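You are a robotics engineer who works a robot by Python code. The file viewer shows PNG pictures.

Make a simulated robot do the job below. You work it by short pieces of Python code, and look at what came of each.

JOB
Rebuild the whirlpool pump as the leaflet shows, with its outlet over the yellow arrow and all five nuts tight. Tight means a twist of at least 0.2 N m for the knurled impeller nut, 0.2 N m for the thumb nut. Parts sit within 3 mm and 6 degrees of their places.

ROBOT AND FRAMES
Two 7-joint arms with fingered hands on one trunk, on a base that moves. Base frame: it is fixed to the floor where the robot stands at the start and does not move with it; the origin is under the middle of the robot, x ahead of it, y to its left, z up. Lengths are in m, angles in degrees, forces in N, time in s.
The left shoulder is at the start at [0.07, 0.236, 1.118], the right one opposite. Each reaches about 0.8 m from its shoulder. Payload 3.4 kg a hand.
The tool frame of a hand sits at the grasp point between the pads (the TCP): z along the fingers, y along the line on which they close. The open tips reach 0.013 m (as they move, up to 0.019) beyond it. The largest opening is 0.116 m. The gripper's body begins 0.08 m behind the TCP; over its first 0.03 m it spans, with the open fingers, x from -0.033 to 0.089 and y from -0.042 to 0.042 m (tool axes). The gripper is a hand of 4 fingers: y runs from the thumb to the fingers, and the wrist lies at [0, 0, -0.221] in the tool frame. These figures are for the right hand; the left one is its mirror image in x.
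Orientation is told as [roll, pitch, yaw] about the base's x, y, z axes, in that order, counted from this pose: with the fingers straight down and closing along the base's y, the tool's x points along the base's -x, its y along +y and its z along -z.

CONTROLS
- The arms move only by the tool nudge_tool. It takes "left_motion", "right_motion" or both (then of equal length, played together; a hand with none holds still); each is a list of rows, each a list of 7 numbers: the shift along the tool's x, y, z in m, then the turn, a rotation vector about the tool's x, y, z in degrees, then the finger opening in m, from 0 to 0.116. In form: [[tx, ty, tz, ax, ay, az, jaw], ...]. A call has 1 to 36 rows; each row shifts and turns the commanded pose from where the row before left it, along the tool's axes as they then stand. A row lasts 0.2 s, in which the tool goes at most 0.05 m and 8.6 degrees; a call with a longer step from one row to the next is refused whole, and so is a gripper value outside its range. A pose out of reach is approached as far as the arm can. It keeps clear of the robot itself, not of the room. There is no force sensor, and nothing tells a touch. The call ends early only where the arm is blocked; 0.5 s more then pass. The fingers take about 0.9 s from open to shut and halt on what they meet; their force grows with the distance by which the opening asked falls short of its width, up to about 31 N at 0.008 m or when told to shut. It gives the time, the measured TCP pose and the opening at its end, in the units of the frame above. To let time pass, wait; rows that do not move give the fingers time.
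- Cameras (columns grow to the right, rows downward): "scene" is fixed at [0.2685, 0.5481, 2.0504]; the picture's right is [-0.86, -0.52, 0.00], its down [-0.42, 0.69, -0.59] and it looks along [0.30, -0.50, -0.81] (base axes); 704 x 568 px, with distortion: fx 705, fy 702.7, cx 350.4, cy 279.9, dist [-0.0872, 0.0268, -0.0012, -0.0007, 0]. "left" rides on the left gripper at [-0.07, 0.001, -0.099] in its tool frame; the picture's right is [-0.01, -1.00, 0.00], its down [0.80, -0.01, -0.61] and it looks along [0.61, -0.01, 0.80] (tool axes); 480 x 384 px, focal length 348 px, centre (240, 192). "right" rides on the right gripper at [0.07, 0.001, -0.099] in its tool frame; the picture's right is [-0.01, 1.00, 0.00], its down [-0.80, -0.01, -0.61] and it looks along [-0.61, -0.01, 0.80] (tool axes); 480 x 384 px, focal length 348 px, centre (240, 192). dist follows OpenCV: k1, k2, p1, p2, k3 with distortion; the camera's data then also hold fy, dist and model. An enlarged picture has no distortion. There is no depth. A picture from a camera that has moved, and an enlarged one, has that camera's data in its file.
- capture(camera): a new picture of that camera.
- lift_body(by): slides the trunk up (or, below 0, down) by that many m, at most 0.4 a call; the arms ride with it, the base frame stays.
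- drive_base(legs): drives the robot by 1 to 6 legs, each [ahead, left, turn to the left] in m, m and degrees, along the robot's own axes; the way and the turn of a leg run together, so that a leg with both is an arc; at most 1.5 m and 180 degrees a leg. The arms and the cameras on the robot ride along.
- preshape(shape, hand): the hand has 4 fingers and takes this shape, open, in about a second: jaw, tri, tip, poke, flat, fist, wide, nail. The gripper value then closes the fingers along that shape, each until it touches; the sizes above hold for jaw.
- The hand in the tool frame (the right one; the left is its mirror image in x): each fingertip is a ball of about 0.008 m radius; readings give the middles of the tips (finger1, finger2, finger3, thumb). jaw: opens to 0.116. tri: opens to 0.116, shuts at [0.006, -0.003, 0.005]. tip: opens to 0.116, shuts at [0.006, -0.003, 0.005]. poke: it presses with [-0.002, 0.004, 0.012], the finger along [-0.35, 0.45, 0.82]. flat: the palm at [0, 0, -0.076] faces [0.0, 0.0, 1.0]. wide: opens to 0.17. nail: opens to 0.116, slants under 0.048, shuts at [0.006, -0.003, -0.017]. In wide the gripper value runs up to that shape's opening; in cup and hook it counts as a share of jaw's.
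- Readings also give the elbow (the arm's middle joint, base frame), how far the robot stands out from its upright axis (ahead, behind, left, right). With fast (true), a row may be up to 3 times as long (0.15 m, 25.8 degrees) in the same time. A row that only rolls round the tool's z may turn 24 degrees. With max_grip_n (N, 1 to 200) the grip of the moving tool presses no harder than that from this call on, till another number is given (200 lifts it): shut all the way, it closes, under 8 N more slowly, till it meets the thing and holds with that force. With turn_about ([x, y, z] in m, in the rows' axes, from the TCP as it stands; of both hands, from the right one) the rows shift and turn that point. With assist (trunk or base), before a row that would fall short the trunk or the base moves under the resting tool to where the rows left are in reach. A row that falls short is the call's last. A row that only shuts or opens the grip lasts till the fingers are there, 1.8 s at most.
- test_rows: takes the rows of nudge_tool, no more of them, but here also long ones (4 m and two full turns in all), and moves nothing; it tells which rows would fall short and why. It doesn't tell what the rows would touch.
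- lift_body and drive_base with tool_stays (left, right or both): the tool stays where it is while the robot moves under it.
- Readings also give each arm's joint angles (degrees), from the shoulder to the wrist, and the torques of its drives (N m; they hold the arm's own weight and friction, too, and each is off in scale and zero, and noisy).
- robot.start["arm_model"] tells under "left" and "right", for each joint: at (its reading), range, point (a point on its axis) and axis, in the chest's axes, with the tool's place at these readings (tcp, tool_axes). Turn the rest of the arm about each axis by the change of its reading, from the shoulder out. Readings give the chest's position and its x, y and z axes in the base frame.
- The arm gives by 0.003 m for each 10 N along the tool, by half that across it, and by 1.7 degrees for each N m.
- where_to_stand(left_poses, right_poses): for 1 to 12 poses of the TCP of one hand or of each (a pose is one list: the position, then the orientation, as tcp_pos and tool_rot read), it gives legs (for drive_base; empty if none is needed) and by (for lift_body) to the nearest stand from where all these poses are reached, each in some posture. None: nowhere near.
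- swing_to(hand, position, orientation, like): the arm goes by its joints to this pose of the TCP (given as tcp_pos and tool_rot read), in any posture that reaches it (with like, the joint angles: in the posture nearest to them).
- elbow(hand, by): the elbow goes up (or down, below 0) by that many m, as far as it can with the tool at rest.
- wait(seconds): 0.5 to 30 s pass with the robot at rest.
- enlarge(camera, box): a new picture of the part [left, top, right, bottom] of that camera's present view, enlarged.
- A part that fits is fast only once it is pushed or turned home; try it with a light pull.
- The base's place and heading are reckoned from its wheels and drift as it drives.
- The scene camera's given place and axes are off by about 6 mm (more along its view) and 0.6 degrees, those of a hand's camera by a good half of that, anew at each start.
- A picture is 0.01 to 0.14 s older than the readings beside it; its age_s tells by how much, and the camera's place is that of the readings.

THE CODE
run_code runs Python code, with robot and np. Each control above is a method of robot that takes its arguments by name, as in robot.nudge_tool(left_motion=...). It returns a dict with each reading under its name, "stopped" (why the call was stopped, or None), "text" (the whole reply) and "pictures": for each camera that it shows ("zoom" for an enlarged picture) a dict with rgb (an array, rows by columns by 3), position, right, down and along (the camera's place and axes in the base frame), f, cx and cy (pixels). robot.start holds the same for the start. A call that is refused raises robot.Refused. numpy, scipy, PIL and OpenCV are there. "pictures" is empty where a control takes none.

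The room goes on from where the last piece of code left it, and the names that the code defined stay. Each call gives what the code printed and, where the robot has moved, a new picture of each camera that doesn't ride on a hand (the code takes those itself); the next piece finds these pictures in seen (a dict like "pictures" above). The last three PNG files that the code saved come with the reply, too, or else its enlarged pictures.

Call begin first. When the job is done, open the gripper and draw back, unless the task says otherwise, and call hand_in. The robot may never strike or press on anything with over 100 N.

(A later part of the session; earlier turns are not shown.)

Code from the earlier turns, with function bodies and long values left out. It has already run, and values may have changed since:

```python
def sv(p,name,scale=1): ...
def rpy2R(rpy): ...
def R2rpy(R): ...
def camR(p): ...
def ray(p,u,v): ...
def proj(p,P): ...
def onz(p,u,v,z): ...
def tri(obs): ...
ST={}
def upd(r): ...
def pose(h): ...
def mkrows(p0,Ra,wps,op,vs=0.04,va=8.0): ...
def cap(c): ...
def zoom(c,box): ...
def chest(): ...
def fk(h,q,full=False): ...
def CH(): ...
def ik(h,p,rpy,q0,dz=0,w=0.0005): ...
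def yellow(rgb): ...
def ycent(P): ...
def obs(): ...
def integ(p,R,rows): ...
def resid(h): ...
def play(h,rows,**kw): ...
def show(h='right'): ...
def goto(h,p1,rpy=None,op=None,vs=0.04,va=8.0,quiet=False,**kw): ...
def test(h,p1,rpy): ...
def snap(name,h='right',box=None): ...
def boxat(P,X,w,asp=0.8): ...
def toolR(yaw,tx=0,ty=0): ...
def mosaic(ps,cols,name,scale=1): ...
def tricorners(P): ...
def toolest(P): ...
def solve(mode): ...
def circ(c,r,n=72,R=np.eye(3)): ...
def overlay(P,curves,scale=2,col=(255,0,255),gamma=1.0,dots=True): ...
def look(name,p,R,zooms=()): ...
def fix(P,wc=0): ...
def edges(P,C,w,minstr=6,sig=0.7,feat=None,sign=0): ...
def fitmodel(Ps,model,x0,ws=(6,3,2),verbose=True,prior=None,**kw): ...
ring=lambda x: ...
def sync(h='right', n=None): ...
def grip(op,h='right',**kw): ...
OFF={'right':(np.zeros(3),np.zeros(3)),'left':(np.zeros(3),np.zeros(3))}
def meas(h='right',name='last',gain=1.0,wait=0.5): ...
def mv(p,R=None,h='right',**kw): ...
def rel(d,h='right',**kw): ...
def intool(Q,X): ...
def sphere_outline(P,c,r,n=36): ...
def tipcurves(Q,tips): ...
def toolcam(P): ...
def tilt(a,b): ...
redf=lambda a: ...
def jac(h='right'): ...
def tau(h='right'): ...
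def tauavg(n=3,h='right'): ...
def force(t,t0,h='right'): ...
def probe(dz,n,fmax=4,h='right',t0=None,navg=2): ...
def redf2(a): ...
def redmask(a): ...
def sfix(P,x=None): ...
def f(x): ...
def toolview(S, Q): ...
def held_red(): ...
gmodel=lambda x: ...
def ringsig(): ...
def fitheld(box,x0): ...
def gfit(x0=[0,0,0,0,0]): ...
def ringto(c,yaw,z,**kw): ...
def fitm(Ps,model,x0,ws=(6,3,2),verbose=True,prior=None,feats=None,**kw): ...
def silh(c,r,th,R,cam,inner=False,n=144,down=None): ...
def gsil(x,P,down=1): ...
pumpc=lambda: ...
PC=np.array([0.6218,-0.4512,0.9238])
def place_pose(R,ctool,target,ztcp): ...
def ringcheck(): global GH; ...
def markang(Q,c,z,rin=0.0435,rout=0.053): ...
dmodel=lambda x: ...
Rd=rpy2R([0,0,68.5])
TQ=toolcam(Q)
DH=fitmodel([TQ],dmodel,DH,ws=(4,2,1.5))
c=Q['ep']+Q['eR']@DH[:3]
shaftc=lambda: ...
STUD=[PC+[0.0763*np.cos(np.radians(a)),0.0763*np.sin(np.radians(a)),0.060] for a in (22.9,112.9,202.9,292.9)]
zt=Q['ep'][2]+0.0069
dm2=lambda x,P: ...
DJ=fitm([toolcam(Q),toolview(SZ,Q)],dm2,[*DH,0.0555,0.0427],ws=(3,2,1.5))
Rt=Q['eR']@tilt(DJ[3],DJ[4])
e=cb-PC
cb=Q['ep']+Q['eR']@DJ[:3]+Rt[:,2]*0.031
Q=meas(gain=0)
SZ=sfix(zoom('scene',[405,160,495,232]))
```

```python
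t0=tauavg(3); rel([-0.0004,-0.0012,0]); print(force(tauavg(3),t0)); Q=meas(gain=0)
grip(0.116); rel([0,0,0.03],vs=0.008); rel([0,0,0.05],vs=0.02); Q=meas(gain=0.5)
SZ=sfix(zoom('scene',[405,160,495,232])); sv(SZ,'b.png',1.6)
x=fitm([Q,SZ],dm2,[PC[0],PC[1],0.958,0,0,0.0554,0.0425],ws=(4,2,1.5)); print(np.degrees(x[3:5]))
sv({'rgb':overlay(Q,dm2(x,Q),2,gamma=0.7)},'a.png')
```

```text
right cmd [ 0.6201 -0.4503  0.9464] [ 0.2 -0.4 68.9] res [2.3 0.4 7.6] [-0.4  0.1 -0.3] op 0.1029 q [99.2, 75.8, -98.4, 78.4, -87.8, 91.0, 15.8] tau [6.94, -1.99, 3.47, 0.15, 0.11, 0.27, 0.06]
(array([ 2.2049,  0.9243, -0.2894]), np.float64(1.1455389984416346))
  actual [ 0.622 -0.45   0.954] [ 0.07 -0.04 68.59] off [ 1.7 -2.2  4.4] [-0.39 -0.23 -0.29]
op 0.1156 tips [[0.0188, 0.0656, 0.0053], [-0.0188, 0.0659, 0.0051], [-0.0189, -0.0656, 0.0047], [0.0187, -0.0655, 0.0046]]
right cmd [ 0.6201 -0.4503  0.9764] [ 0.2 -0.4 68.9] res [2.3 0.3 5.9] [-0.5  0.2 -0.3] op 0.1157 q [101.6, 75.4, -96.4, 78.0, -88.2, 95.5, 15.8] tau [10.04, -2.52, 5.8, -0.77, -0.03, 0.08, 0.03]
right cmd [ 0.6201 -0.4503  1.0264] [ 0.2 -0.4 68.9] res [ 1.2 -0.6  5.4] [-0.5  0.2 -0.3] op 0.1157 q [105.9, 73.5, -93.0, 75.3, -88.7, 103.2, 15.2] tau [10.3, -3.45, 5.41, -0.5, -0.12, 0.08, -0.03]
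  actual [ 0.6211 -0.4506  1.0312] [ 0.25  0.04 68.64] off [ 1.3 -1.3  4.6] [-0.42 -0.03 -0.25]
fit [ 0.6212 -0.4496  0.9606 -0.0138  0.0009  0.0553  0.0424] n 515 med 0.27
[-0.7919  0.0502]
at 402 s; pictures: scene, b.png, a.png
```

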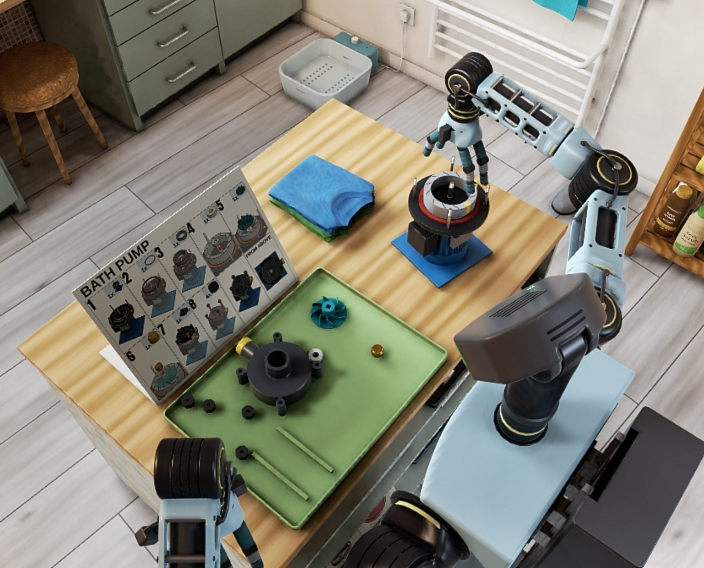

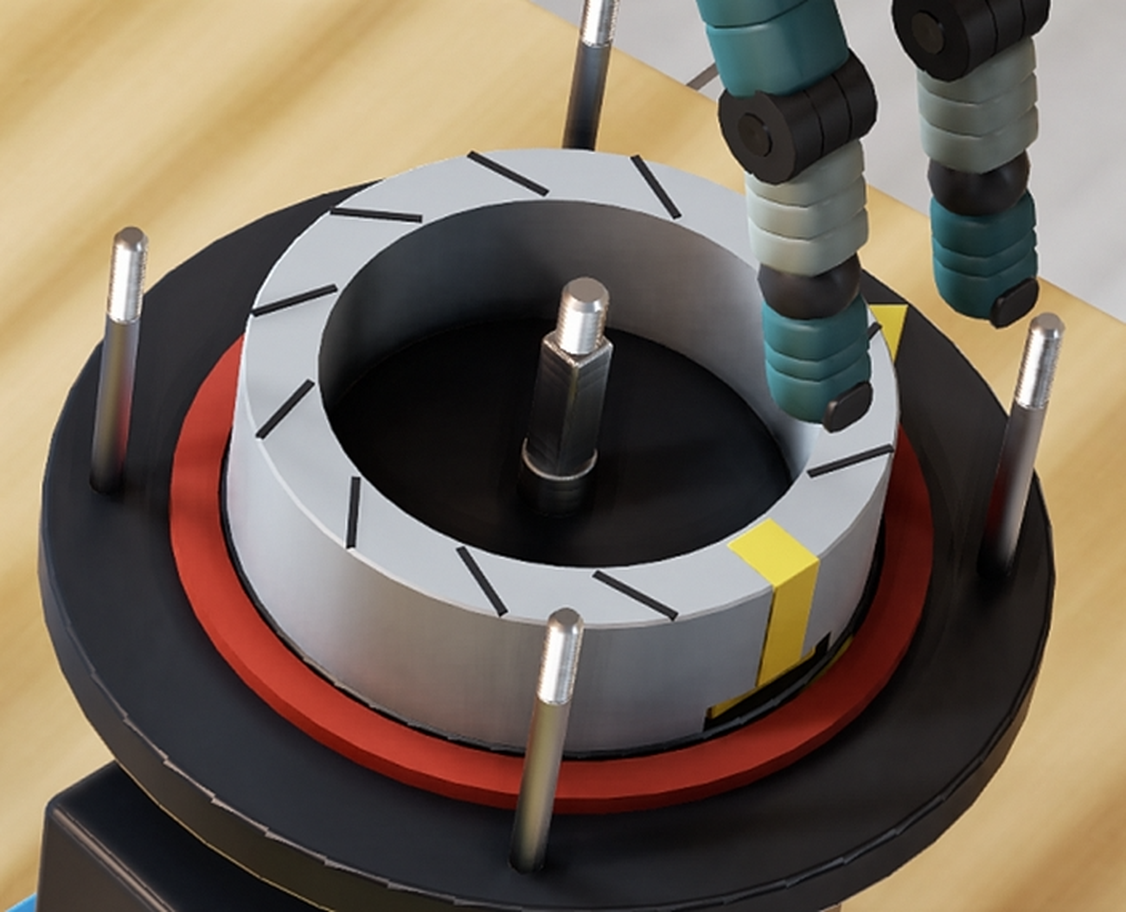

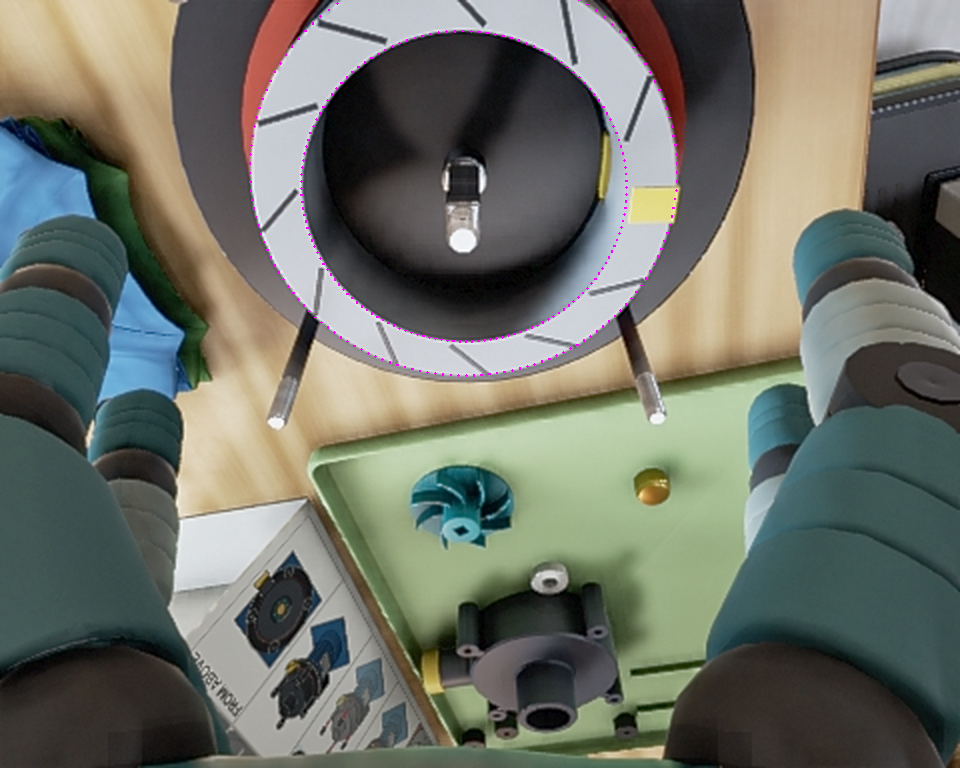

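```python
mv([0.52,-0.45,1.05],[0,0,20])
Rs=toolR(-8,0,-48); print(test('right',[0.47,-0.43,1.03],Rs))
mv([0.47,-0.43,1.03],Rs); print(test('right',[0.475,-0.43,0.945],Rs))
mv([0.475,-0.43,0.945],Rs,vs=0.02); Q=meas(); sv(Q,'a.png',1.5)
Z=fix(snap('side',box=boxat(Q,np.array([0.62,-0.451,0.945]),240))); sv(Z,'b.png',2.5); print(Z['position'])
```

```text
right cmd [ 0.5187 -0.4487  1.0454] [ 0.4 -0.1 20.3] res [ 0.  -1.3  5.8] [-0.3 -0.1 -0.4] op 0.1157 q [107.9, 93.1, -87.0, 96.3, -88.5, 110.7, 65.5] tau [5.47, -3.69, 5.4, -0.42, 0.03, 0.04, -0.06]
every row is in reach
right cmd [ 0.4687 -0.4287  1.0254] [  0.6 -47.9  -8.2] res [ 2.4 -0.7  5.5] [-0.5  0.1 -0.3] op 0.1157 q [121.5, 145.9, -96.1, 132.7, -90.3, 69.5, 76.0] tau [-1.4, -3.97, 4.79, 0.65, 0.12, -0.7, -0.01]
every row is in reach
right cmd [ 0.4737 -0.4287  0.9404] [  0.6 -47.9  -8.2] res [ 0.2 -1.7  4.8] [-0.4 -0.  -0.1] op 0.1157 q [99.5, 144.8, -106.8, 130.5, -88.3, 40.1, 69.8] tau [-2.4, -1.82, 5.04, 0.94, 0.02, -0.73, 0.05]
  actual [ 0.4738 -0.43    0.9451] [  0.08 -48.06  -7.93] off [ 0.1 -1.2  4.8] [-0.37 -0.09 -0.13]
[ 0.3499 -0.4087  0.9602]
at 408 s; pictures: scene, a.png, b.png
```

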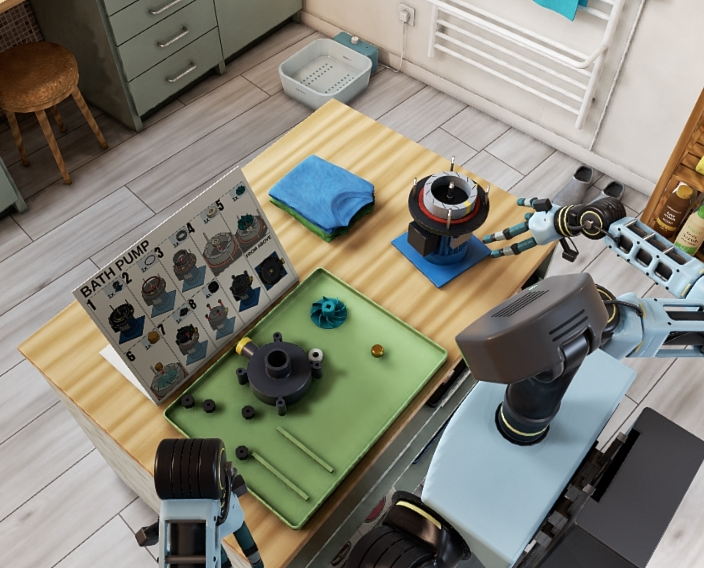

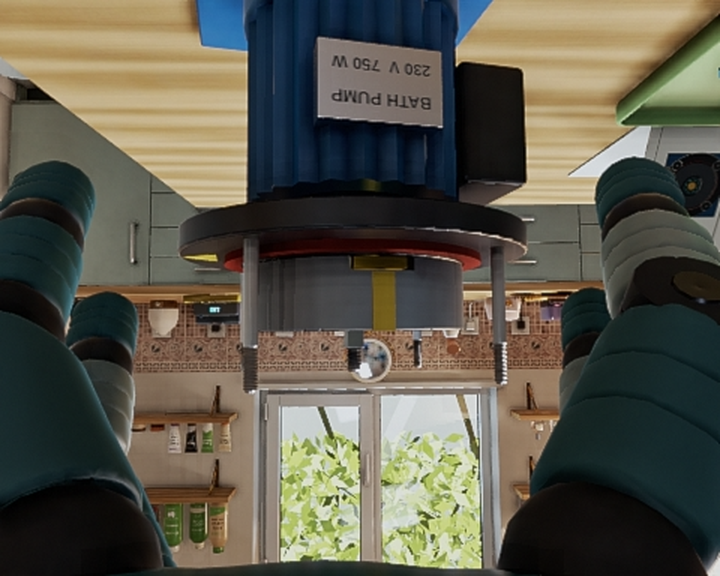

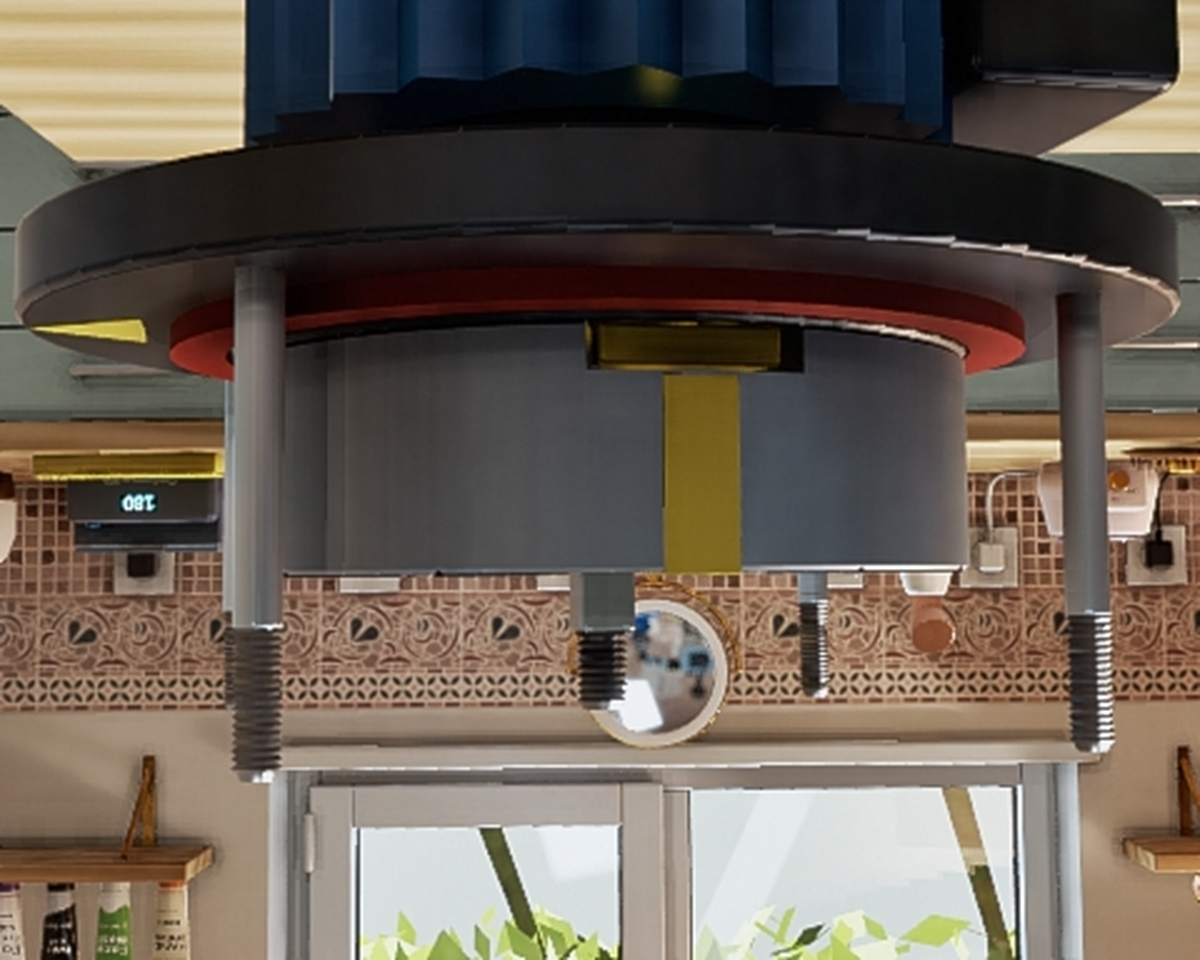

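```python
def onplane(P,u,v,X,n):
    o,d=ray(P,u,v); return o+d*((np.array(X)-o)@n)/(d@n)
n=np.array(Z['along'])*[1,1,0]; n/=np.linalg.norm(n)
for nm,(u,v) in {'topL':(285,575),'topR':(965,569),'shaft top':(603,710),'sq top':(603,630),'plateL':(17,305),'plateR':(1180,292),'gaskL':(171,353),'gaskR':(1026,345)}.items(): print(nm,onplane(Z,u/2.5,v/2.5,PC,n))
Z1=fix(snap('s1',box=boxat(Q,np.array([PC[0],PC[1],0.972]),50))); Z2=fix(snap('s2',box=boxat(Q,STUD[1]-[0,0,0.008],50))); Z3=fix(snap('s3',box=boxat(Q,STUD[2]-[0,0,0.008],50)))
mosaic([z['rgb'][::-1,::-1] for z in (Z1,Z2,Z3)],3,'a.png',1.1); print(Z1['f'],np.linalg.norm(Z1['position']-PC),np.linalg.norm(Z1['position']-STUD[1]),np.linalg.norm(Z1['position']-STUD[2]))
```

```text
topL [ 0.6147 -0.5006  0.9591]
topR [ 0.6299 -0.3946  0.9598]
shaft top [ 0.6218 -0.4514  0.9809]
sq top [ 0.6218 -0.4512  0.9685]
plateL [ 0.6086 -0.543   0.9154]
plateR [ 0.635  -0.3592  0.9163]
gaskL [ 0.6121 -0.5186  0.9235]
gaskR [ 0.6315 -0.3838  0.9245]
3343.3 0.27761233454241113 0.24494733685256842 0.2154716653983198
at 408 s; pictures: a.png
```

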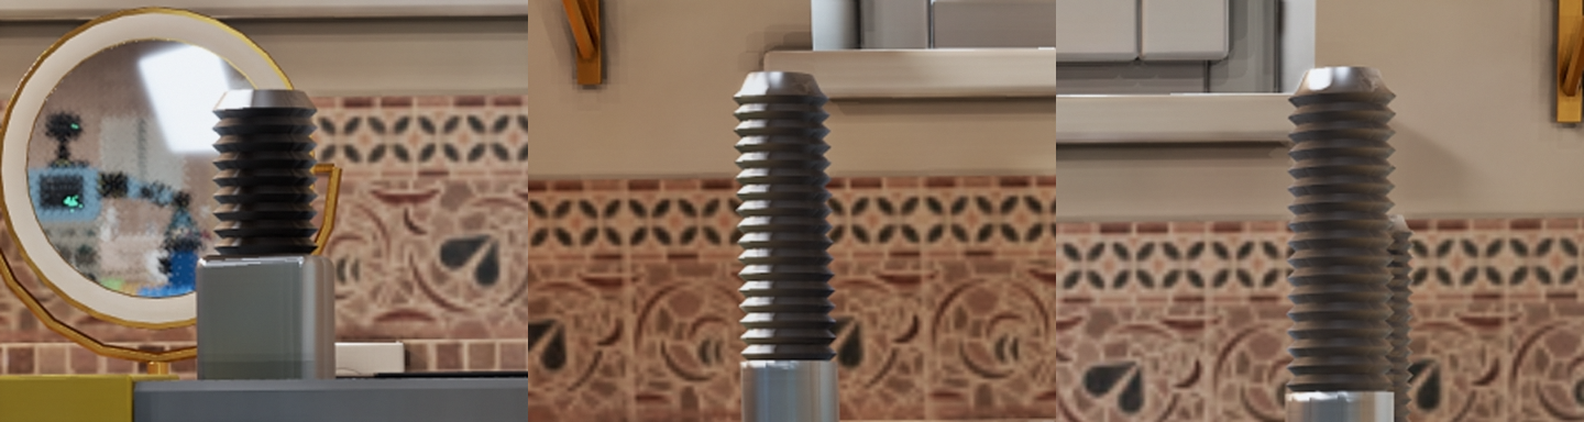

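```python
mv([0.47,-0.40,1.04],Rs); mv([0.55,-0.25,1.04],[0,0,40]); 
SPc=np.array([0.712,-0.055,0.775]); BRc=np.array([0.6086,-0.1243,0.779]); IMc=np.array([0.748,-0.156,0.795])
def view(name,p,R,zs):
    t=test('right',np.array(p)-OFF['right'][0],R)
    if 'every' not in t: print(name,'skip',t[:220]); return []
    mv(p,R,quiet=True); Q=meas(name=name,gain=0.7); return [Q]+[fix(snap(name+'z%d'%i,box=boxat(Q,X,w))) for i,(X,w) in enumerate(zs)]
A=view('u1',[0.70,-0.09,0.87],toolR(80),[(SPc,110),(IMc,200)])
B=view('u2',[0.69,-0.09,0.87],toolR(10),[(SPc,110),(IMc,200)])
C=view('u3',[0.69,-0.09,0.87],toolR(150),[(SPc,110),(IMc,200)])
mosaic(A+B+C,3,'a.png',1.1); print(ST['right_elbow'])
```

```text
right cmd [ 0.4699 -0.3988  1.0352] [  0.5 -47.9  -8.3] res [ 2.7 -0.6  5. ] [-0.4  0.  -0.1] op 0.1157 q [105.5, 146.8, -89.1, 139.1, -84.4, 58.5, 80.9] tau [-1.92, -2.65, 4.64, -0.25, 0.09, -0.56, -0.06]
right cmd [ 0.5499 -0.2488  1.0352] [ 0.3 -0.2 40.1] res [ 2.1 -1.9  4.3] [-0.3  0.1 -0.3] op 0.1157 q [89.1, 80.3, -69.5, 122.5, -79.2, 106.5, 85.9] tau [6.96, 0.29, 4.95, -0.98, -0.07, -0.04, -0.02]
  actual [ 0.7025 -0.0909  0.8699] [ 0.19  0.22 80.05] off [ 1.9 -1.8  4.7] [-0.51  0.07 -0.1 ]
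  actual [ 0.6905 -0.0905  0.869 ] [-0.18  0.04 10.04] off [ 2.3 -2.2  4. ] [-0.63  0.07 -0.07]
  actual [ 0.6914 -0.0918  0.8671] [ -0.47  -0.22 149.84] off [ 3.2 -3.5  2. ] [-0.27  0.04 -0.18]
[0.4675, -0.302, 1.1178]
at 423 s; pictures: scene, a.png
```

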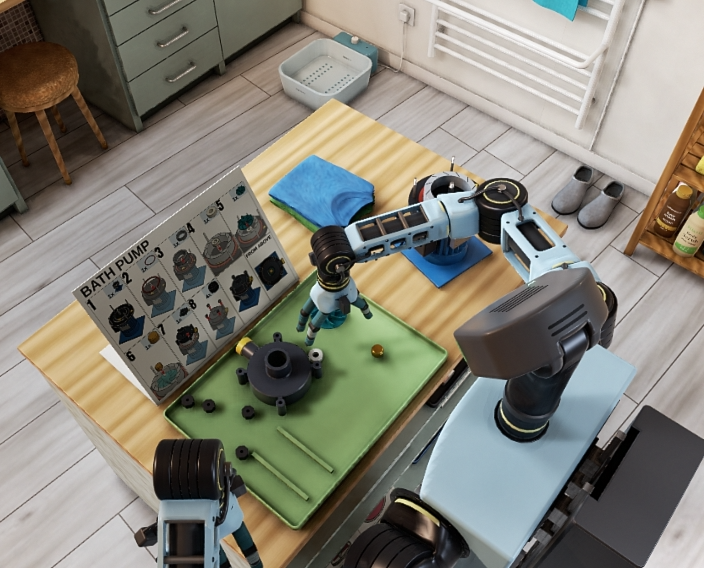

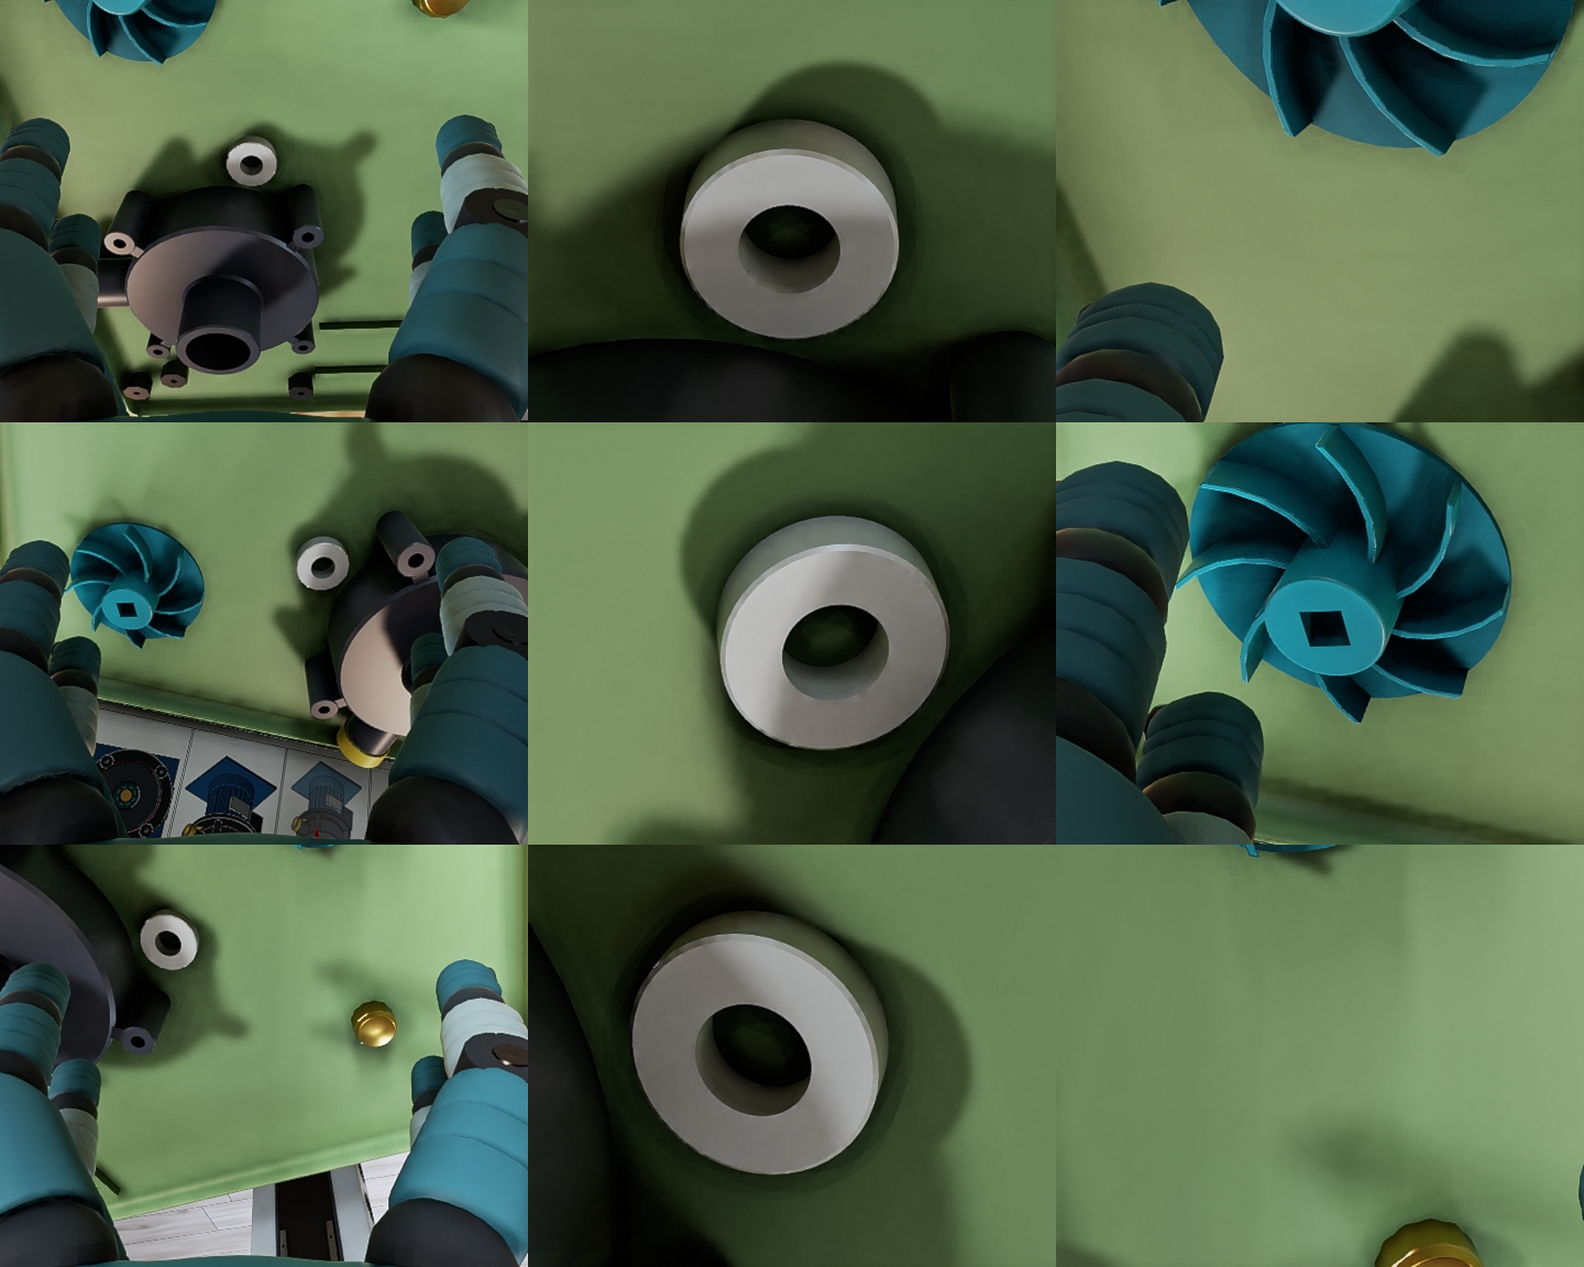

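```python
m=lambda u,v,c,r:((u-528*c)/1.1,(v-422.4*r)/1.1)
X,e=tri([(A[1],*m(789,249,1,0)),(B[1],*m(835,652,1,1)),(C[1],*m(753,1060,1,2))]); print(X,e)
cyl=lambda x,P:[circ(x[:3],x[3],72),silh(np.array(x[:3]),x[4],x[5],np.eye(3),P['position'],n=72,down=np.array([0,0,-1.]))]
for P in (A[1],B[1],C[1]): sp=fitm([P],lambda x,P:cyl([x[0],x[1],X[2],x[2],x[3],x[4]],P),[X[0],X[1],0.0065,0.014,0.009],ws=(5,3,2))
l1,e=tri([(A[0],*m(308,236,0,0)),(B[0],*m(416,560,0,1)),(C[0],*m(137,1041,0,2))]); print('lug',l1,e)
l2,e=tri([(A[0],*m(120,243,0,0)),(B[0],*m(324,709,0,1))]); print('lug',l2,e)
l3=onz(A[0],*m(303,347,0,0),l1[2]); l4=onz(A[0],*m(158,351,0,0),l1[2]); print(l3,l4,(l1+l2+l3+l4)/4)
HC=(l1+l2+l3+l4)/4; print(np.linalg.norm((X-HC)[:2]),np.degrees(np.arctan2(*(X-HC)[1::-1])),np.linalg.norm((X-l1)[:2]))
SPc=X.copy()
```

```text
[ 0.7138 -0.0493  0.7742] [0.0003, 0.0007, 0.001]
fit [ 0.7137 -0.0487  0.0069  0.0145  0.0106] n 137 med 0.21
fit [ 0.7143 -0.0485  0.007   0.0146  0.0107] n 139 med 0.22
fit [ 0.7137 -0.0503  0.0069  0.0144  0.0091] n 119 med 0.17
lug [ 0.6873 -0.0146  0.8057] [0.0003, 0.0009, 0.0008]
lug [ 0.7946 -0.0316  0.8073] [0.0003, 0.0003]
[0.7039 0.0935 0.8057] [0.8117 0.0766 0.8057] [0.7494 0.031  0.8061]
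0.08779038702340942 -113.88730251662875 0.0436253320829996
at 423 s; pictures: none, as the robot has not moved
```

```python
r=upd(robot.elbow(hand='right',by=0.06)); show(); print(ST['right_elbow'])
grip(0.041)
R=rpy2R([0,0,78]); SPc=np.array([0.7139,-0.0492,0.7765]); pair=np.array([-0.019,0,0])
mv(place_pose(R,pair,SPc,0.825),R); Q=meas()
mv(place_pose(R,pair,SPc,0.80),R,vs=0.01); Q=meas(gain=0.6)
Z=fix(snap('z',box=boxat(Q,SPc,200)))
sp=fitm([Z],lambda x,P:cyl([x[0],x[1],x[2],0.00685,0.0143,0.010],P),SPc,ws=(5,3,2)); print(intool(Q,sp))
mosaic([Q,overlay(Z,cyl([*sp,0.00685,0.0143,0.01],Z),1)],2,'a.png',1.6)
```

```text
right cmd [ 0.6877 -0.0878  0.866 ] [ -0.6  -0.3 150.1] res [ 4.  -2.9  1. ] [-0.2  0.  -0.2] op 0.1157 q [92.9, 36.7, -107.6, 95.1, -88.9, 73.5, -10.1] tau [13.62, -0.5, 5.76, -0.38, -0.11, 0.04, 0.06]
[0.4789, -0.2973, 1.1758]
op 0.0404 tips [[0.0189, 0.0288, 0.0049], [-0.0188, 0.0282, 0.0051], [-0.0188, -0.0294, 0.0049], [0.0187, -0.028, 0.0051]]
right cmd [ 0.7067 -0.0643  0.823 ] [ 0.  -0.3 78.2] res [ 4.  -2.8  1.7] [-0.3  0.4 -0.3] op 0.0404 q [87.4, 28.8, -107.1, 85.5, -90.8, 71.6, 61.2] tau [13.65, -0.41, 5.26, -0.54, -0.12, -0.09, 0.02]
  actual [ 0.7109 -0.067   0.8242] [ 0.22  0.06 78.04] off [ 4.2 -2.7  1.2] [-0.29  0.27 -0.14]
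right cmd [ 0.7058 -0.0651  0.7988] [-0.2 -0.3 78.1] res [ 4.1 -4.3  2.3] [-0.6 -0.1 -0.2] op 0.0404 q [86.4, 28.8, -108.4, 85.5, -92.2, 69.6, 61.6] tau [13.46, -0.19, 5.12, -0.58, -0.16, -0.1, 0.05]
  actual [ 0.7097 -0.0692  0.8002] [-0.38  0.14 77.99] off [ 4.  -3.5  1.3] [-0.42  0.07 -0.15]
fit [ 0.7138 -0.0503  0.7771] n 119 med 0.24
[-0.0194  0.0001  0.0231]
at 431 s; pictures: scene, a.png
```

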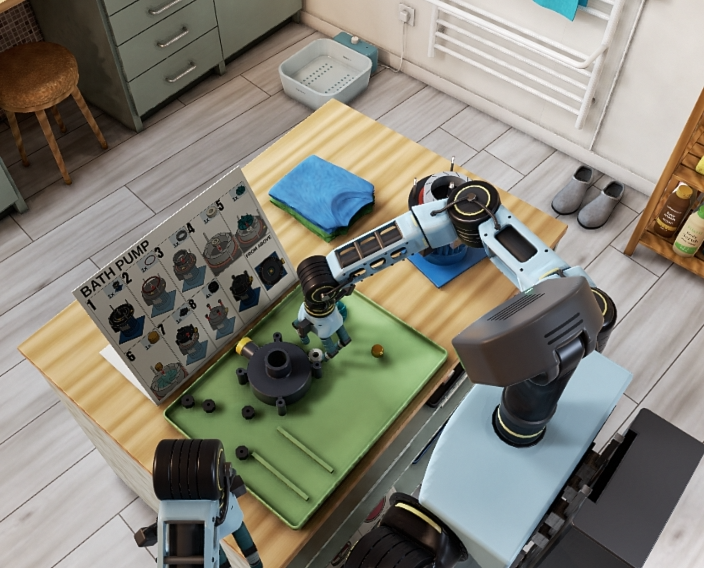

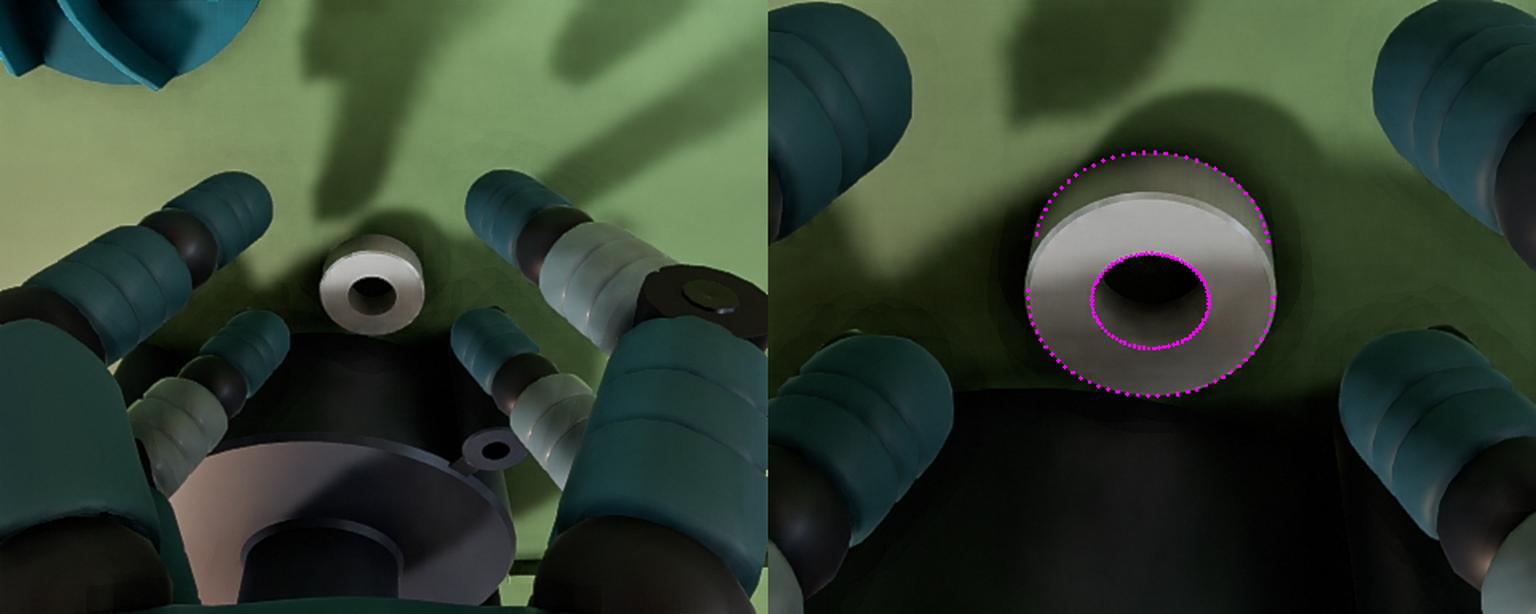

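```python
grip(0.037)
rel([0,0,-0.016],vs=0.006); probe(0.001,8,fmax=2,navg=2); rel([0,0,0.001],quiet=True)
Q=meas(gain=0); a=Q['rgb']
grip(0.0,max_grip_n=6); Q=meas(gain=0); b=Q['rgb']
rel([0,0,0.003],vs=0.003,quiet=True)
rel([-0.012,-0.026,0],vs=0.008,quiet=True); rel([-0.042,0.0,0],vs=0.01); Q=meas(gain=0); c=Q['rgb']
rel([0,0,-0.003],quiet=True); grip(0.045); rel([0,0,0.03],vs=0.015); Q=meas(gain=0.3)
mosaic([a,b,c,Q],2,'a.png',1.3)
```

```text
op 0.036 tips [[0.0191, 0.026, 0.0051], [-0.0186, 0.026, 0.0049], [-0.019, -0.0263, 0.0032], [0.0189, -0.0265, 0.005]]
right cmd [ 0.7058 -0.0651  0.7828] [-0.2 -0.3 78.1] res [ 2.7 -3.1  2.4] [-0.6 -0.1 -0.2] op 0.0365 q [84.7, 28.0, -109.0, 84.2, -93.2, 68.1, 61.6] tau [13.88, 0.28, 5.39, -0.18, -0.13, -0.02, 0.03]
z_nom 0.7831 dev [-0.8  1.1  1.2] F [-0.1 -0.4  0.8] fz 0.6 t7 -0.04 op 0.0365
z_nom 0.7821 dev [-1.6  1.1 -0. ] F [-0.1 -0.2  0.6] fz 0.5 t7 -0.01 op 0.0365
z_nom 0.7811 dev [-2.1  0.2  0.4] F [-0.2 -0.2  0.8] fz 0.5 t7 -0.03 op 0.0365
z_nom 0.7801 dev [-0.4  0.2  1.5] F [-0.1 -0.4  0.9] fz 0.7 t7 0.00 op 0.0365
z_nom 0.7791 dev [ 2.   0.6 -0.9] F [-0.  -0.2  0.4] fz 0.4 t7 0.01 op 0.0365
z_nom 0.7781 dev [0.7 0.7 1.5] F [ 0.2 -0.4  1.4] fz 1.4 t7 0.02 op 0.0365
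z_nom 0.7771 dev [-0.8  0.3  0.9] F [0.5 0.2 1.3] fz 1.8 t7 -0.00 op 0.0369
z_nom 0.7761 dev [-0.7  0.2  1.8] F [-0.2 -0.3  4. ] fz 3.8 t7 -0.05 op 0.0369
  actual [ 0.7098 -0.0681  0.7782] [-0.2  -0.06 78.16] off [ 4.  -3.5  1.3] [-0.42  0.07 -0.15]
op 0.0138 tips [[0.0191, 0.0141, 0.0047], [-0.0197, 0.0232, 0.005], [-0.0197, -0.0223, 0.0052], [0.019, -0.0118, 0.0042]]
  actual [ 0.7102 -0.0684  0.7778] [-0.51  0.22 77.99] off [ 4.  -3.5  1.3] [-0.42  0.07 -0.15]
right cmd [ 0.6518 -0.0911  0.7788] [-0.2 -0.3 78.1] res [ 3.5 -3.   1.6] [-0.5 -0.3 -0.2] op 0.0052 q [85.6, 38.9, -111.3, 99.9, -98.8, 66.8, 67.5] tau [11.88, 0.61, 5.4, 0.06, 0.01, 0.11, -0.05]
  actual [ 0.6553 -0.0939  0.7806] [-0.4   0.16 77.98] off [ 4.  -3.5  1.3] [-0.42  0.07 -0.15]
op 0.0463 tips [[0.0192, 0.03, 0.0051], [-0.0197, 0.0305, 0.0038], [-0.0194, -0.0307, 0.0054], [0.0188, -0.031, 0.0042]]
right cmd [ 0.6518 -0.0911  0.8058] [-0.2 -0.3 78.1] res [ 2.1 -4.2  2.7] [-0.6 -0.1 -0.1] op 0.0456 q [88.2, 40.7, -109.7, 102.7, -96.7, 69.9, 67.5] tau [12.49, 0.4, 5.52, -0.33, -0.02, 0.09, -0.03]
  actual [ 0.6538 -0.0951  0.8081] [-0.43  0.14 78.06] off [ 3.4 -3.7  1.6] [-0.45  0.01 -0.12]
at 451 s; pictures: scene, a.png
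```

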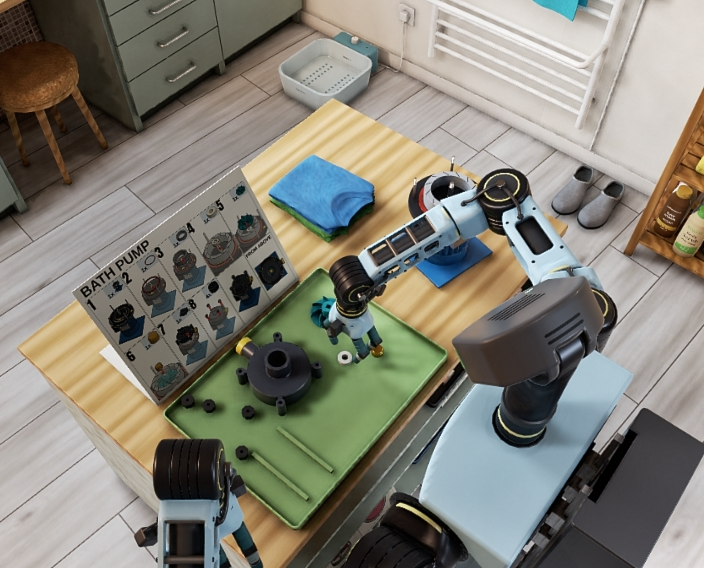

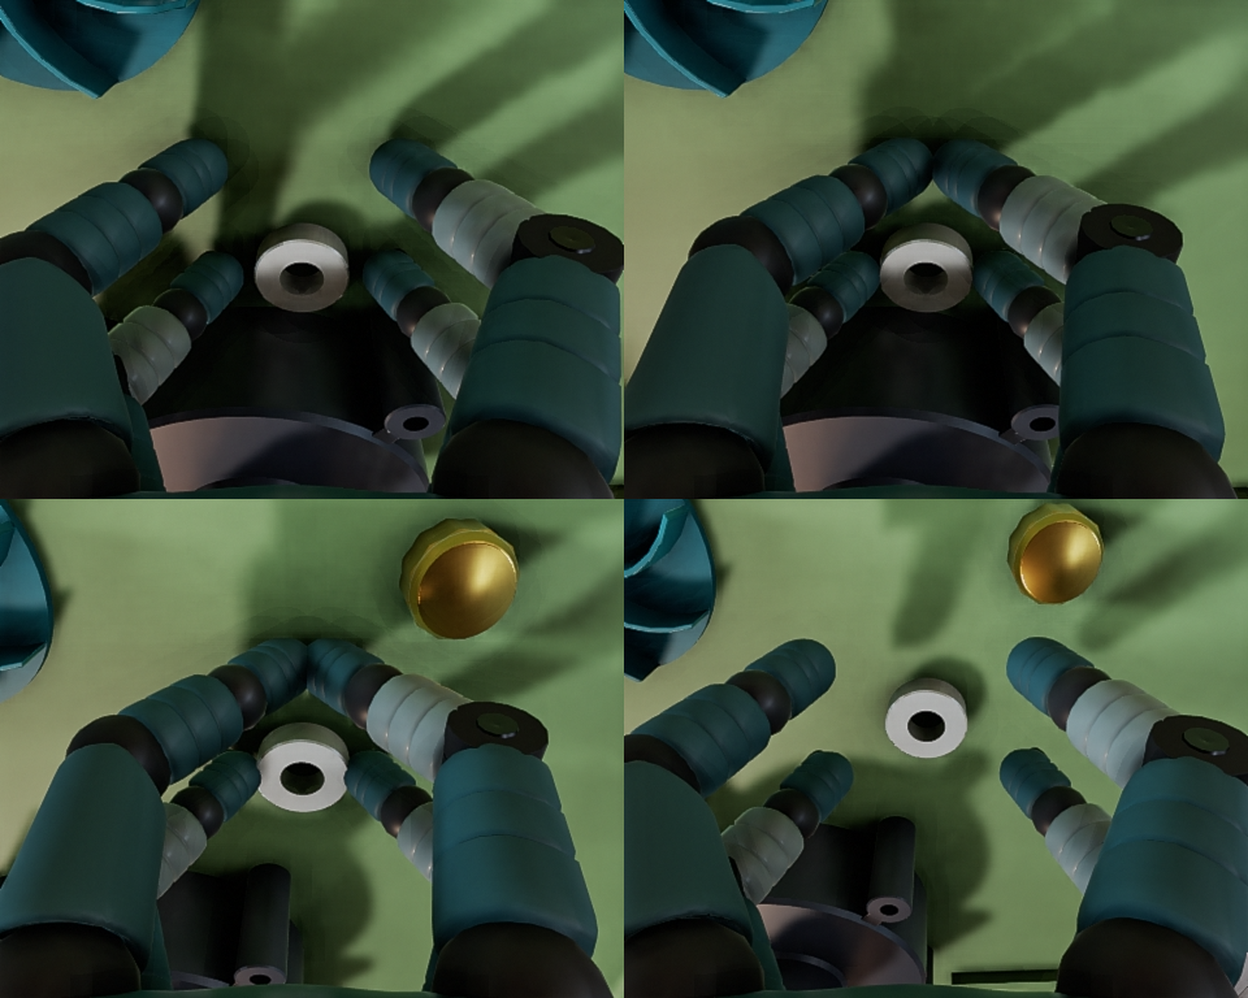

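```python
spm=lambda x,P:cyl([x[0],x[1],x[2],0.00685,0.0143,0.010],P)
Z=fix(snap('z',box=boxat(Q,np.array([0.658,-0.076,0.7765]),140)))
sp=fitm([Z],spm,[0.658,-0.076,0.7765],ws=(8,4,2))
R=rpy2R([0,0,78]); grip(0.024)
mv([sp[0],sp[1],0.795],R,vs=0.01); Q=meas(gain=0.4)
Z=fix(snap('z',box=boxat(Q,sp,140))); sp=fitm([Z],spm,sp,ws=(6,3,2)); e=sp-Q['ep']; print(e)
rel([e[0],e[1],0],quiet=True); rel([0,0,-(Q['ep'][2]-0.7785)],vs=0.006); Q=meas(gain=0.3); a=Q['rgb']
grip(0.0,max_grip_n=8); Q=meas(gain=0); b=Q['rgb']; show()
rel([0,0,0.02],vs=0.005); Q=meas(gain=0); print(ST['right_opening'],ST['right_fingertips'])
ZH=toolcam(snap('z',box=[170,110,300,214]))
cylT=lambda x,P,ri,ro,h:[circ(x[:3],ri,72,R=tilt(x[3],x[4])),silh(np.array(x[:3]),ro,h,tilt(x[3],x[4]),P['position'],n=72,down=tilt(x[3],x[4])[:,2])]
SH_=fitm([ZH],lambda x,P:cylT(x,P,0.00685,0.0143,0.010),[0,0,0.002,0,0],ws=(6,3,2)); print(np.degrees(SH_[3:]))
mosaic([a,b,Q,overlay(ZH,cylT(SH_,ZH,0.00685,0.0143,0.01),1)],2,'a.png',1.4)
```

```text
fit [ 0.6579 -0.0767  0.7776] n 135 med 0.33
op 0.0229 tips [[0.0188, 0.0202, 0.0044], [-0.0189, 0.0189, 0.0041], [-0.0189, -0.0188, 0.0055], [0.0198, -0.0199, 0.0053]]
right cmd [ 0.6545 -0.0731  0.7934] [ 0.1 -0.4 78.1] res [ 2.6 -3.3  2.4] [-0.3 -0.  -0.2] op 0.0231 q [89.1, 36.6, -111.9, 100.3, -95.0, 67.9, 68.8] tau [12.09, -0.44, 5.17, -0.33, -0.06, -0.07, -0.03]
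  actual [ 0.6578 -0.0762  0.7946] [ 0.09 -0.23 77.97] off [ 3.4 -3.5  1.4] [-0.35  0.03 -0.13]
fit [ 0.6578 -0.0758  0.7774] n 134 med 0.34
[ 0.      0.0004 -0.0172]
right cmd [ 0.6545 -0.0726  0.7773] [ 0.1 -0.4 78.1] res [ 2.4 -3.4  2.5] [-0.3 -0.  -0.2] op 0.0231 q [87.2, 35.7, -112.5, 98.8, -96.3, 66.4, 68.7] tau [12.32, 0.32, 4.77, -0.02, -0.07, -0.02, 0.03]
  actual [ 0.657  -0.077   0.7793] [ 0.01 -0.17 77.95] off [ 3.1 -3.7  1.6] [-0.33  0.01 -0.15]
op 0.0034 tips [[0.0186, 0.0075, 0.0032], [-0.0186, 0.0074, 0.0025], [-0.0193, -0.0055, 0.0035], [0.0196, -0.0047, 0.0033]]
  actual [ 0.6573 -0.077   0.7785] [ 0.09 -0.24 77.95] off [ 3.1 -3.7  1.6] [-0.33  0.01 -0.15]
right cmd [ 0.6545 -0.0726  0.7773] [ 0.1 -0.4 78.1] res [ 2.7 -3.7  1.1] [-0.2  0.1 -0.2] op 0.0032 q [87.2, 35.7, -112.5, 98.8, -96.4, 66.3, 68.8] tau [12.63, -0.35, 5.33, -0.05, -0.05, 0.01, 0.01]
right cmd [ 0.6545 -0.0726  0.7973] [ 0.1 -0.4 78.1] res [ 3.4 -3.6  2.1] [-0.2  0.1 -0.2] op 0.0032 q [89.1, 36.7, -111.3, 100.7, -95.0, 68.5, 68.9] tau [13.0, 0.18, 5.63, 0.16, -0.03, 0.12, 0.0]
  actual [ 0.6574 -0.076   0.7995] [ 0.07 -0.19 78.  ] off [ 3.1 -3.7  1.6] [-0.33  0.01 -0.15]
0.0032 [[0.0186, 0.0075, 0.0032], [-0.0186, 0.0074, 0.0025], [-0.0186, -0.0057, 0.0027], [0.0196, -0.0047, 0.0033]]
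fit [ 0.0011  0.0011 -0.0005 -0.008   0.018 ] n 85 med 0.34
[-0.4601  1.0317]
at 460 s; pictures: scene, a.png
```

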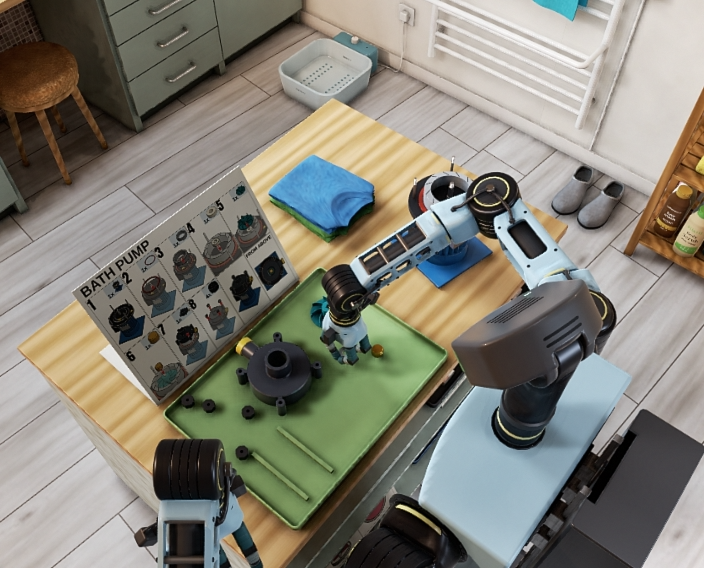

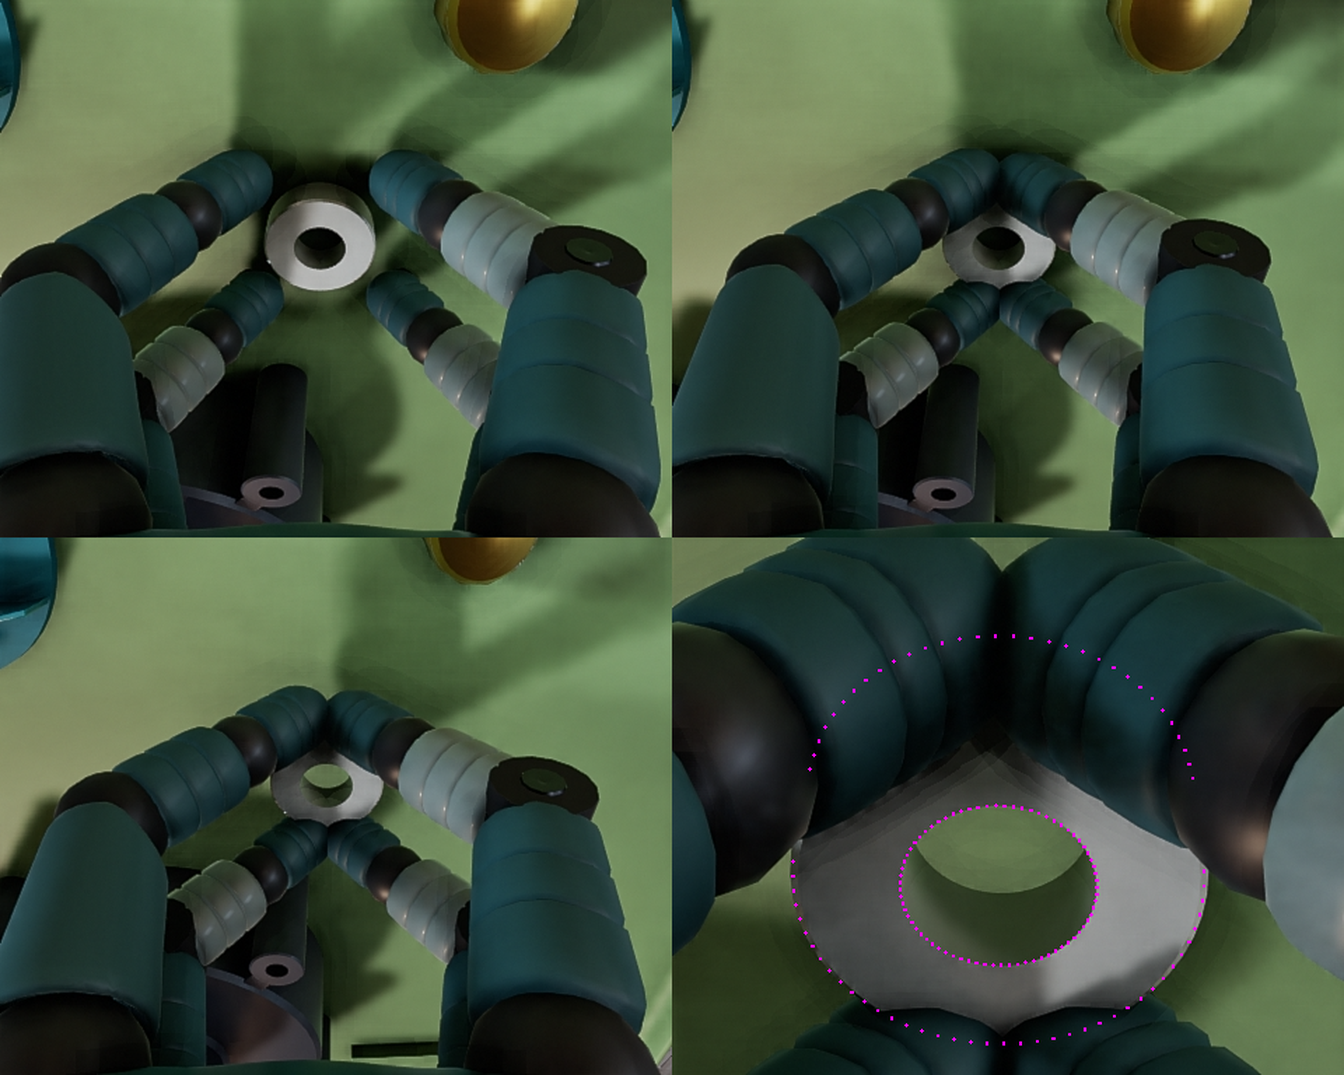

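```python
def spfit(x0,ov=None):
    ZH=toolcam(snap('z',box=[170,110,300,214]))
    x=fitm([ZH],lambda x,P:[circ([0,x[0],x[1]],x[2],72)],x0,ws=(5,3,2),verbose=False); print('hole y,z,r mm',(x*1e3).round(2),ST['right_opening']); 
    if ov: sv({'rgb':overlay(ZH,[circ([0,x[0],x[1]],x[2],72)],1.5)},ov)
    return x
hx=spfit([0.0011,0.001,0.0069])
for i in range(3):
    rel([0.0,0.0,0.04],vs=0.02,quiet=True); rel([0,0,-0.04],vs=0.02,quiet=True); hx=spfit(hx)
```

```text
hole y,z,r mm [1.11 1.12 6.9 ] 0.0032
hole y,z,r mm [1.08 1.11 6.9 ] 0.0031
hole y,z,r mm [1.05 1.11 6.9 ] 0.0031
hole y,z,r mm [1.03 1.1  6.89] 0.0031
at 467 s; pictures: scene, 764_zoom.png, 767_zoom.png, 770_zoom.png
```

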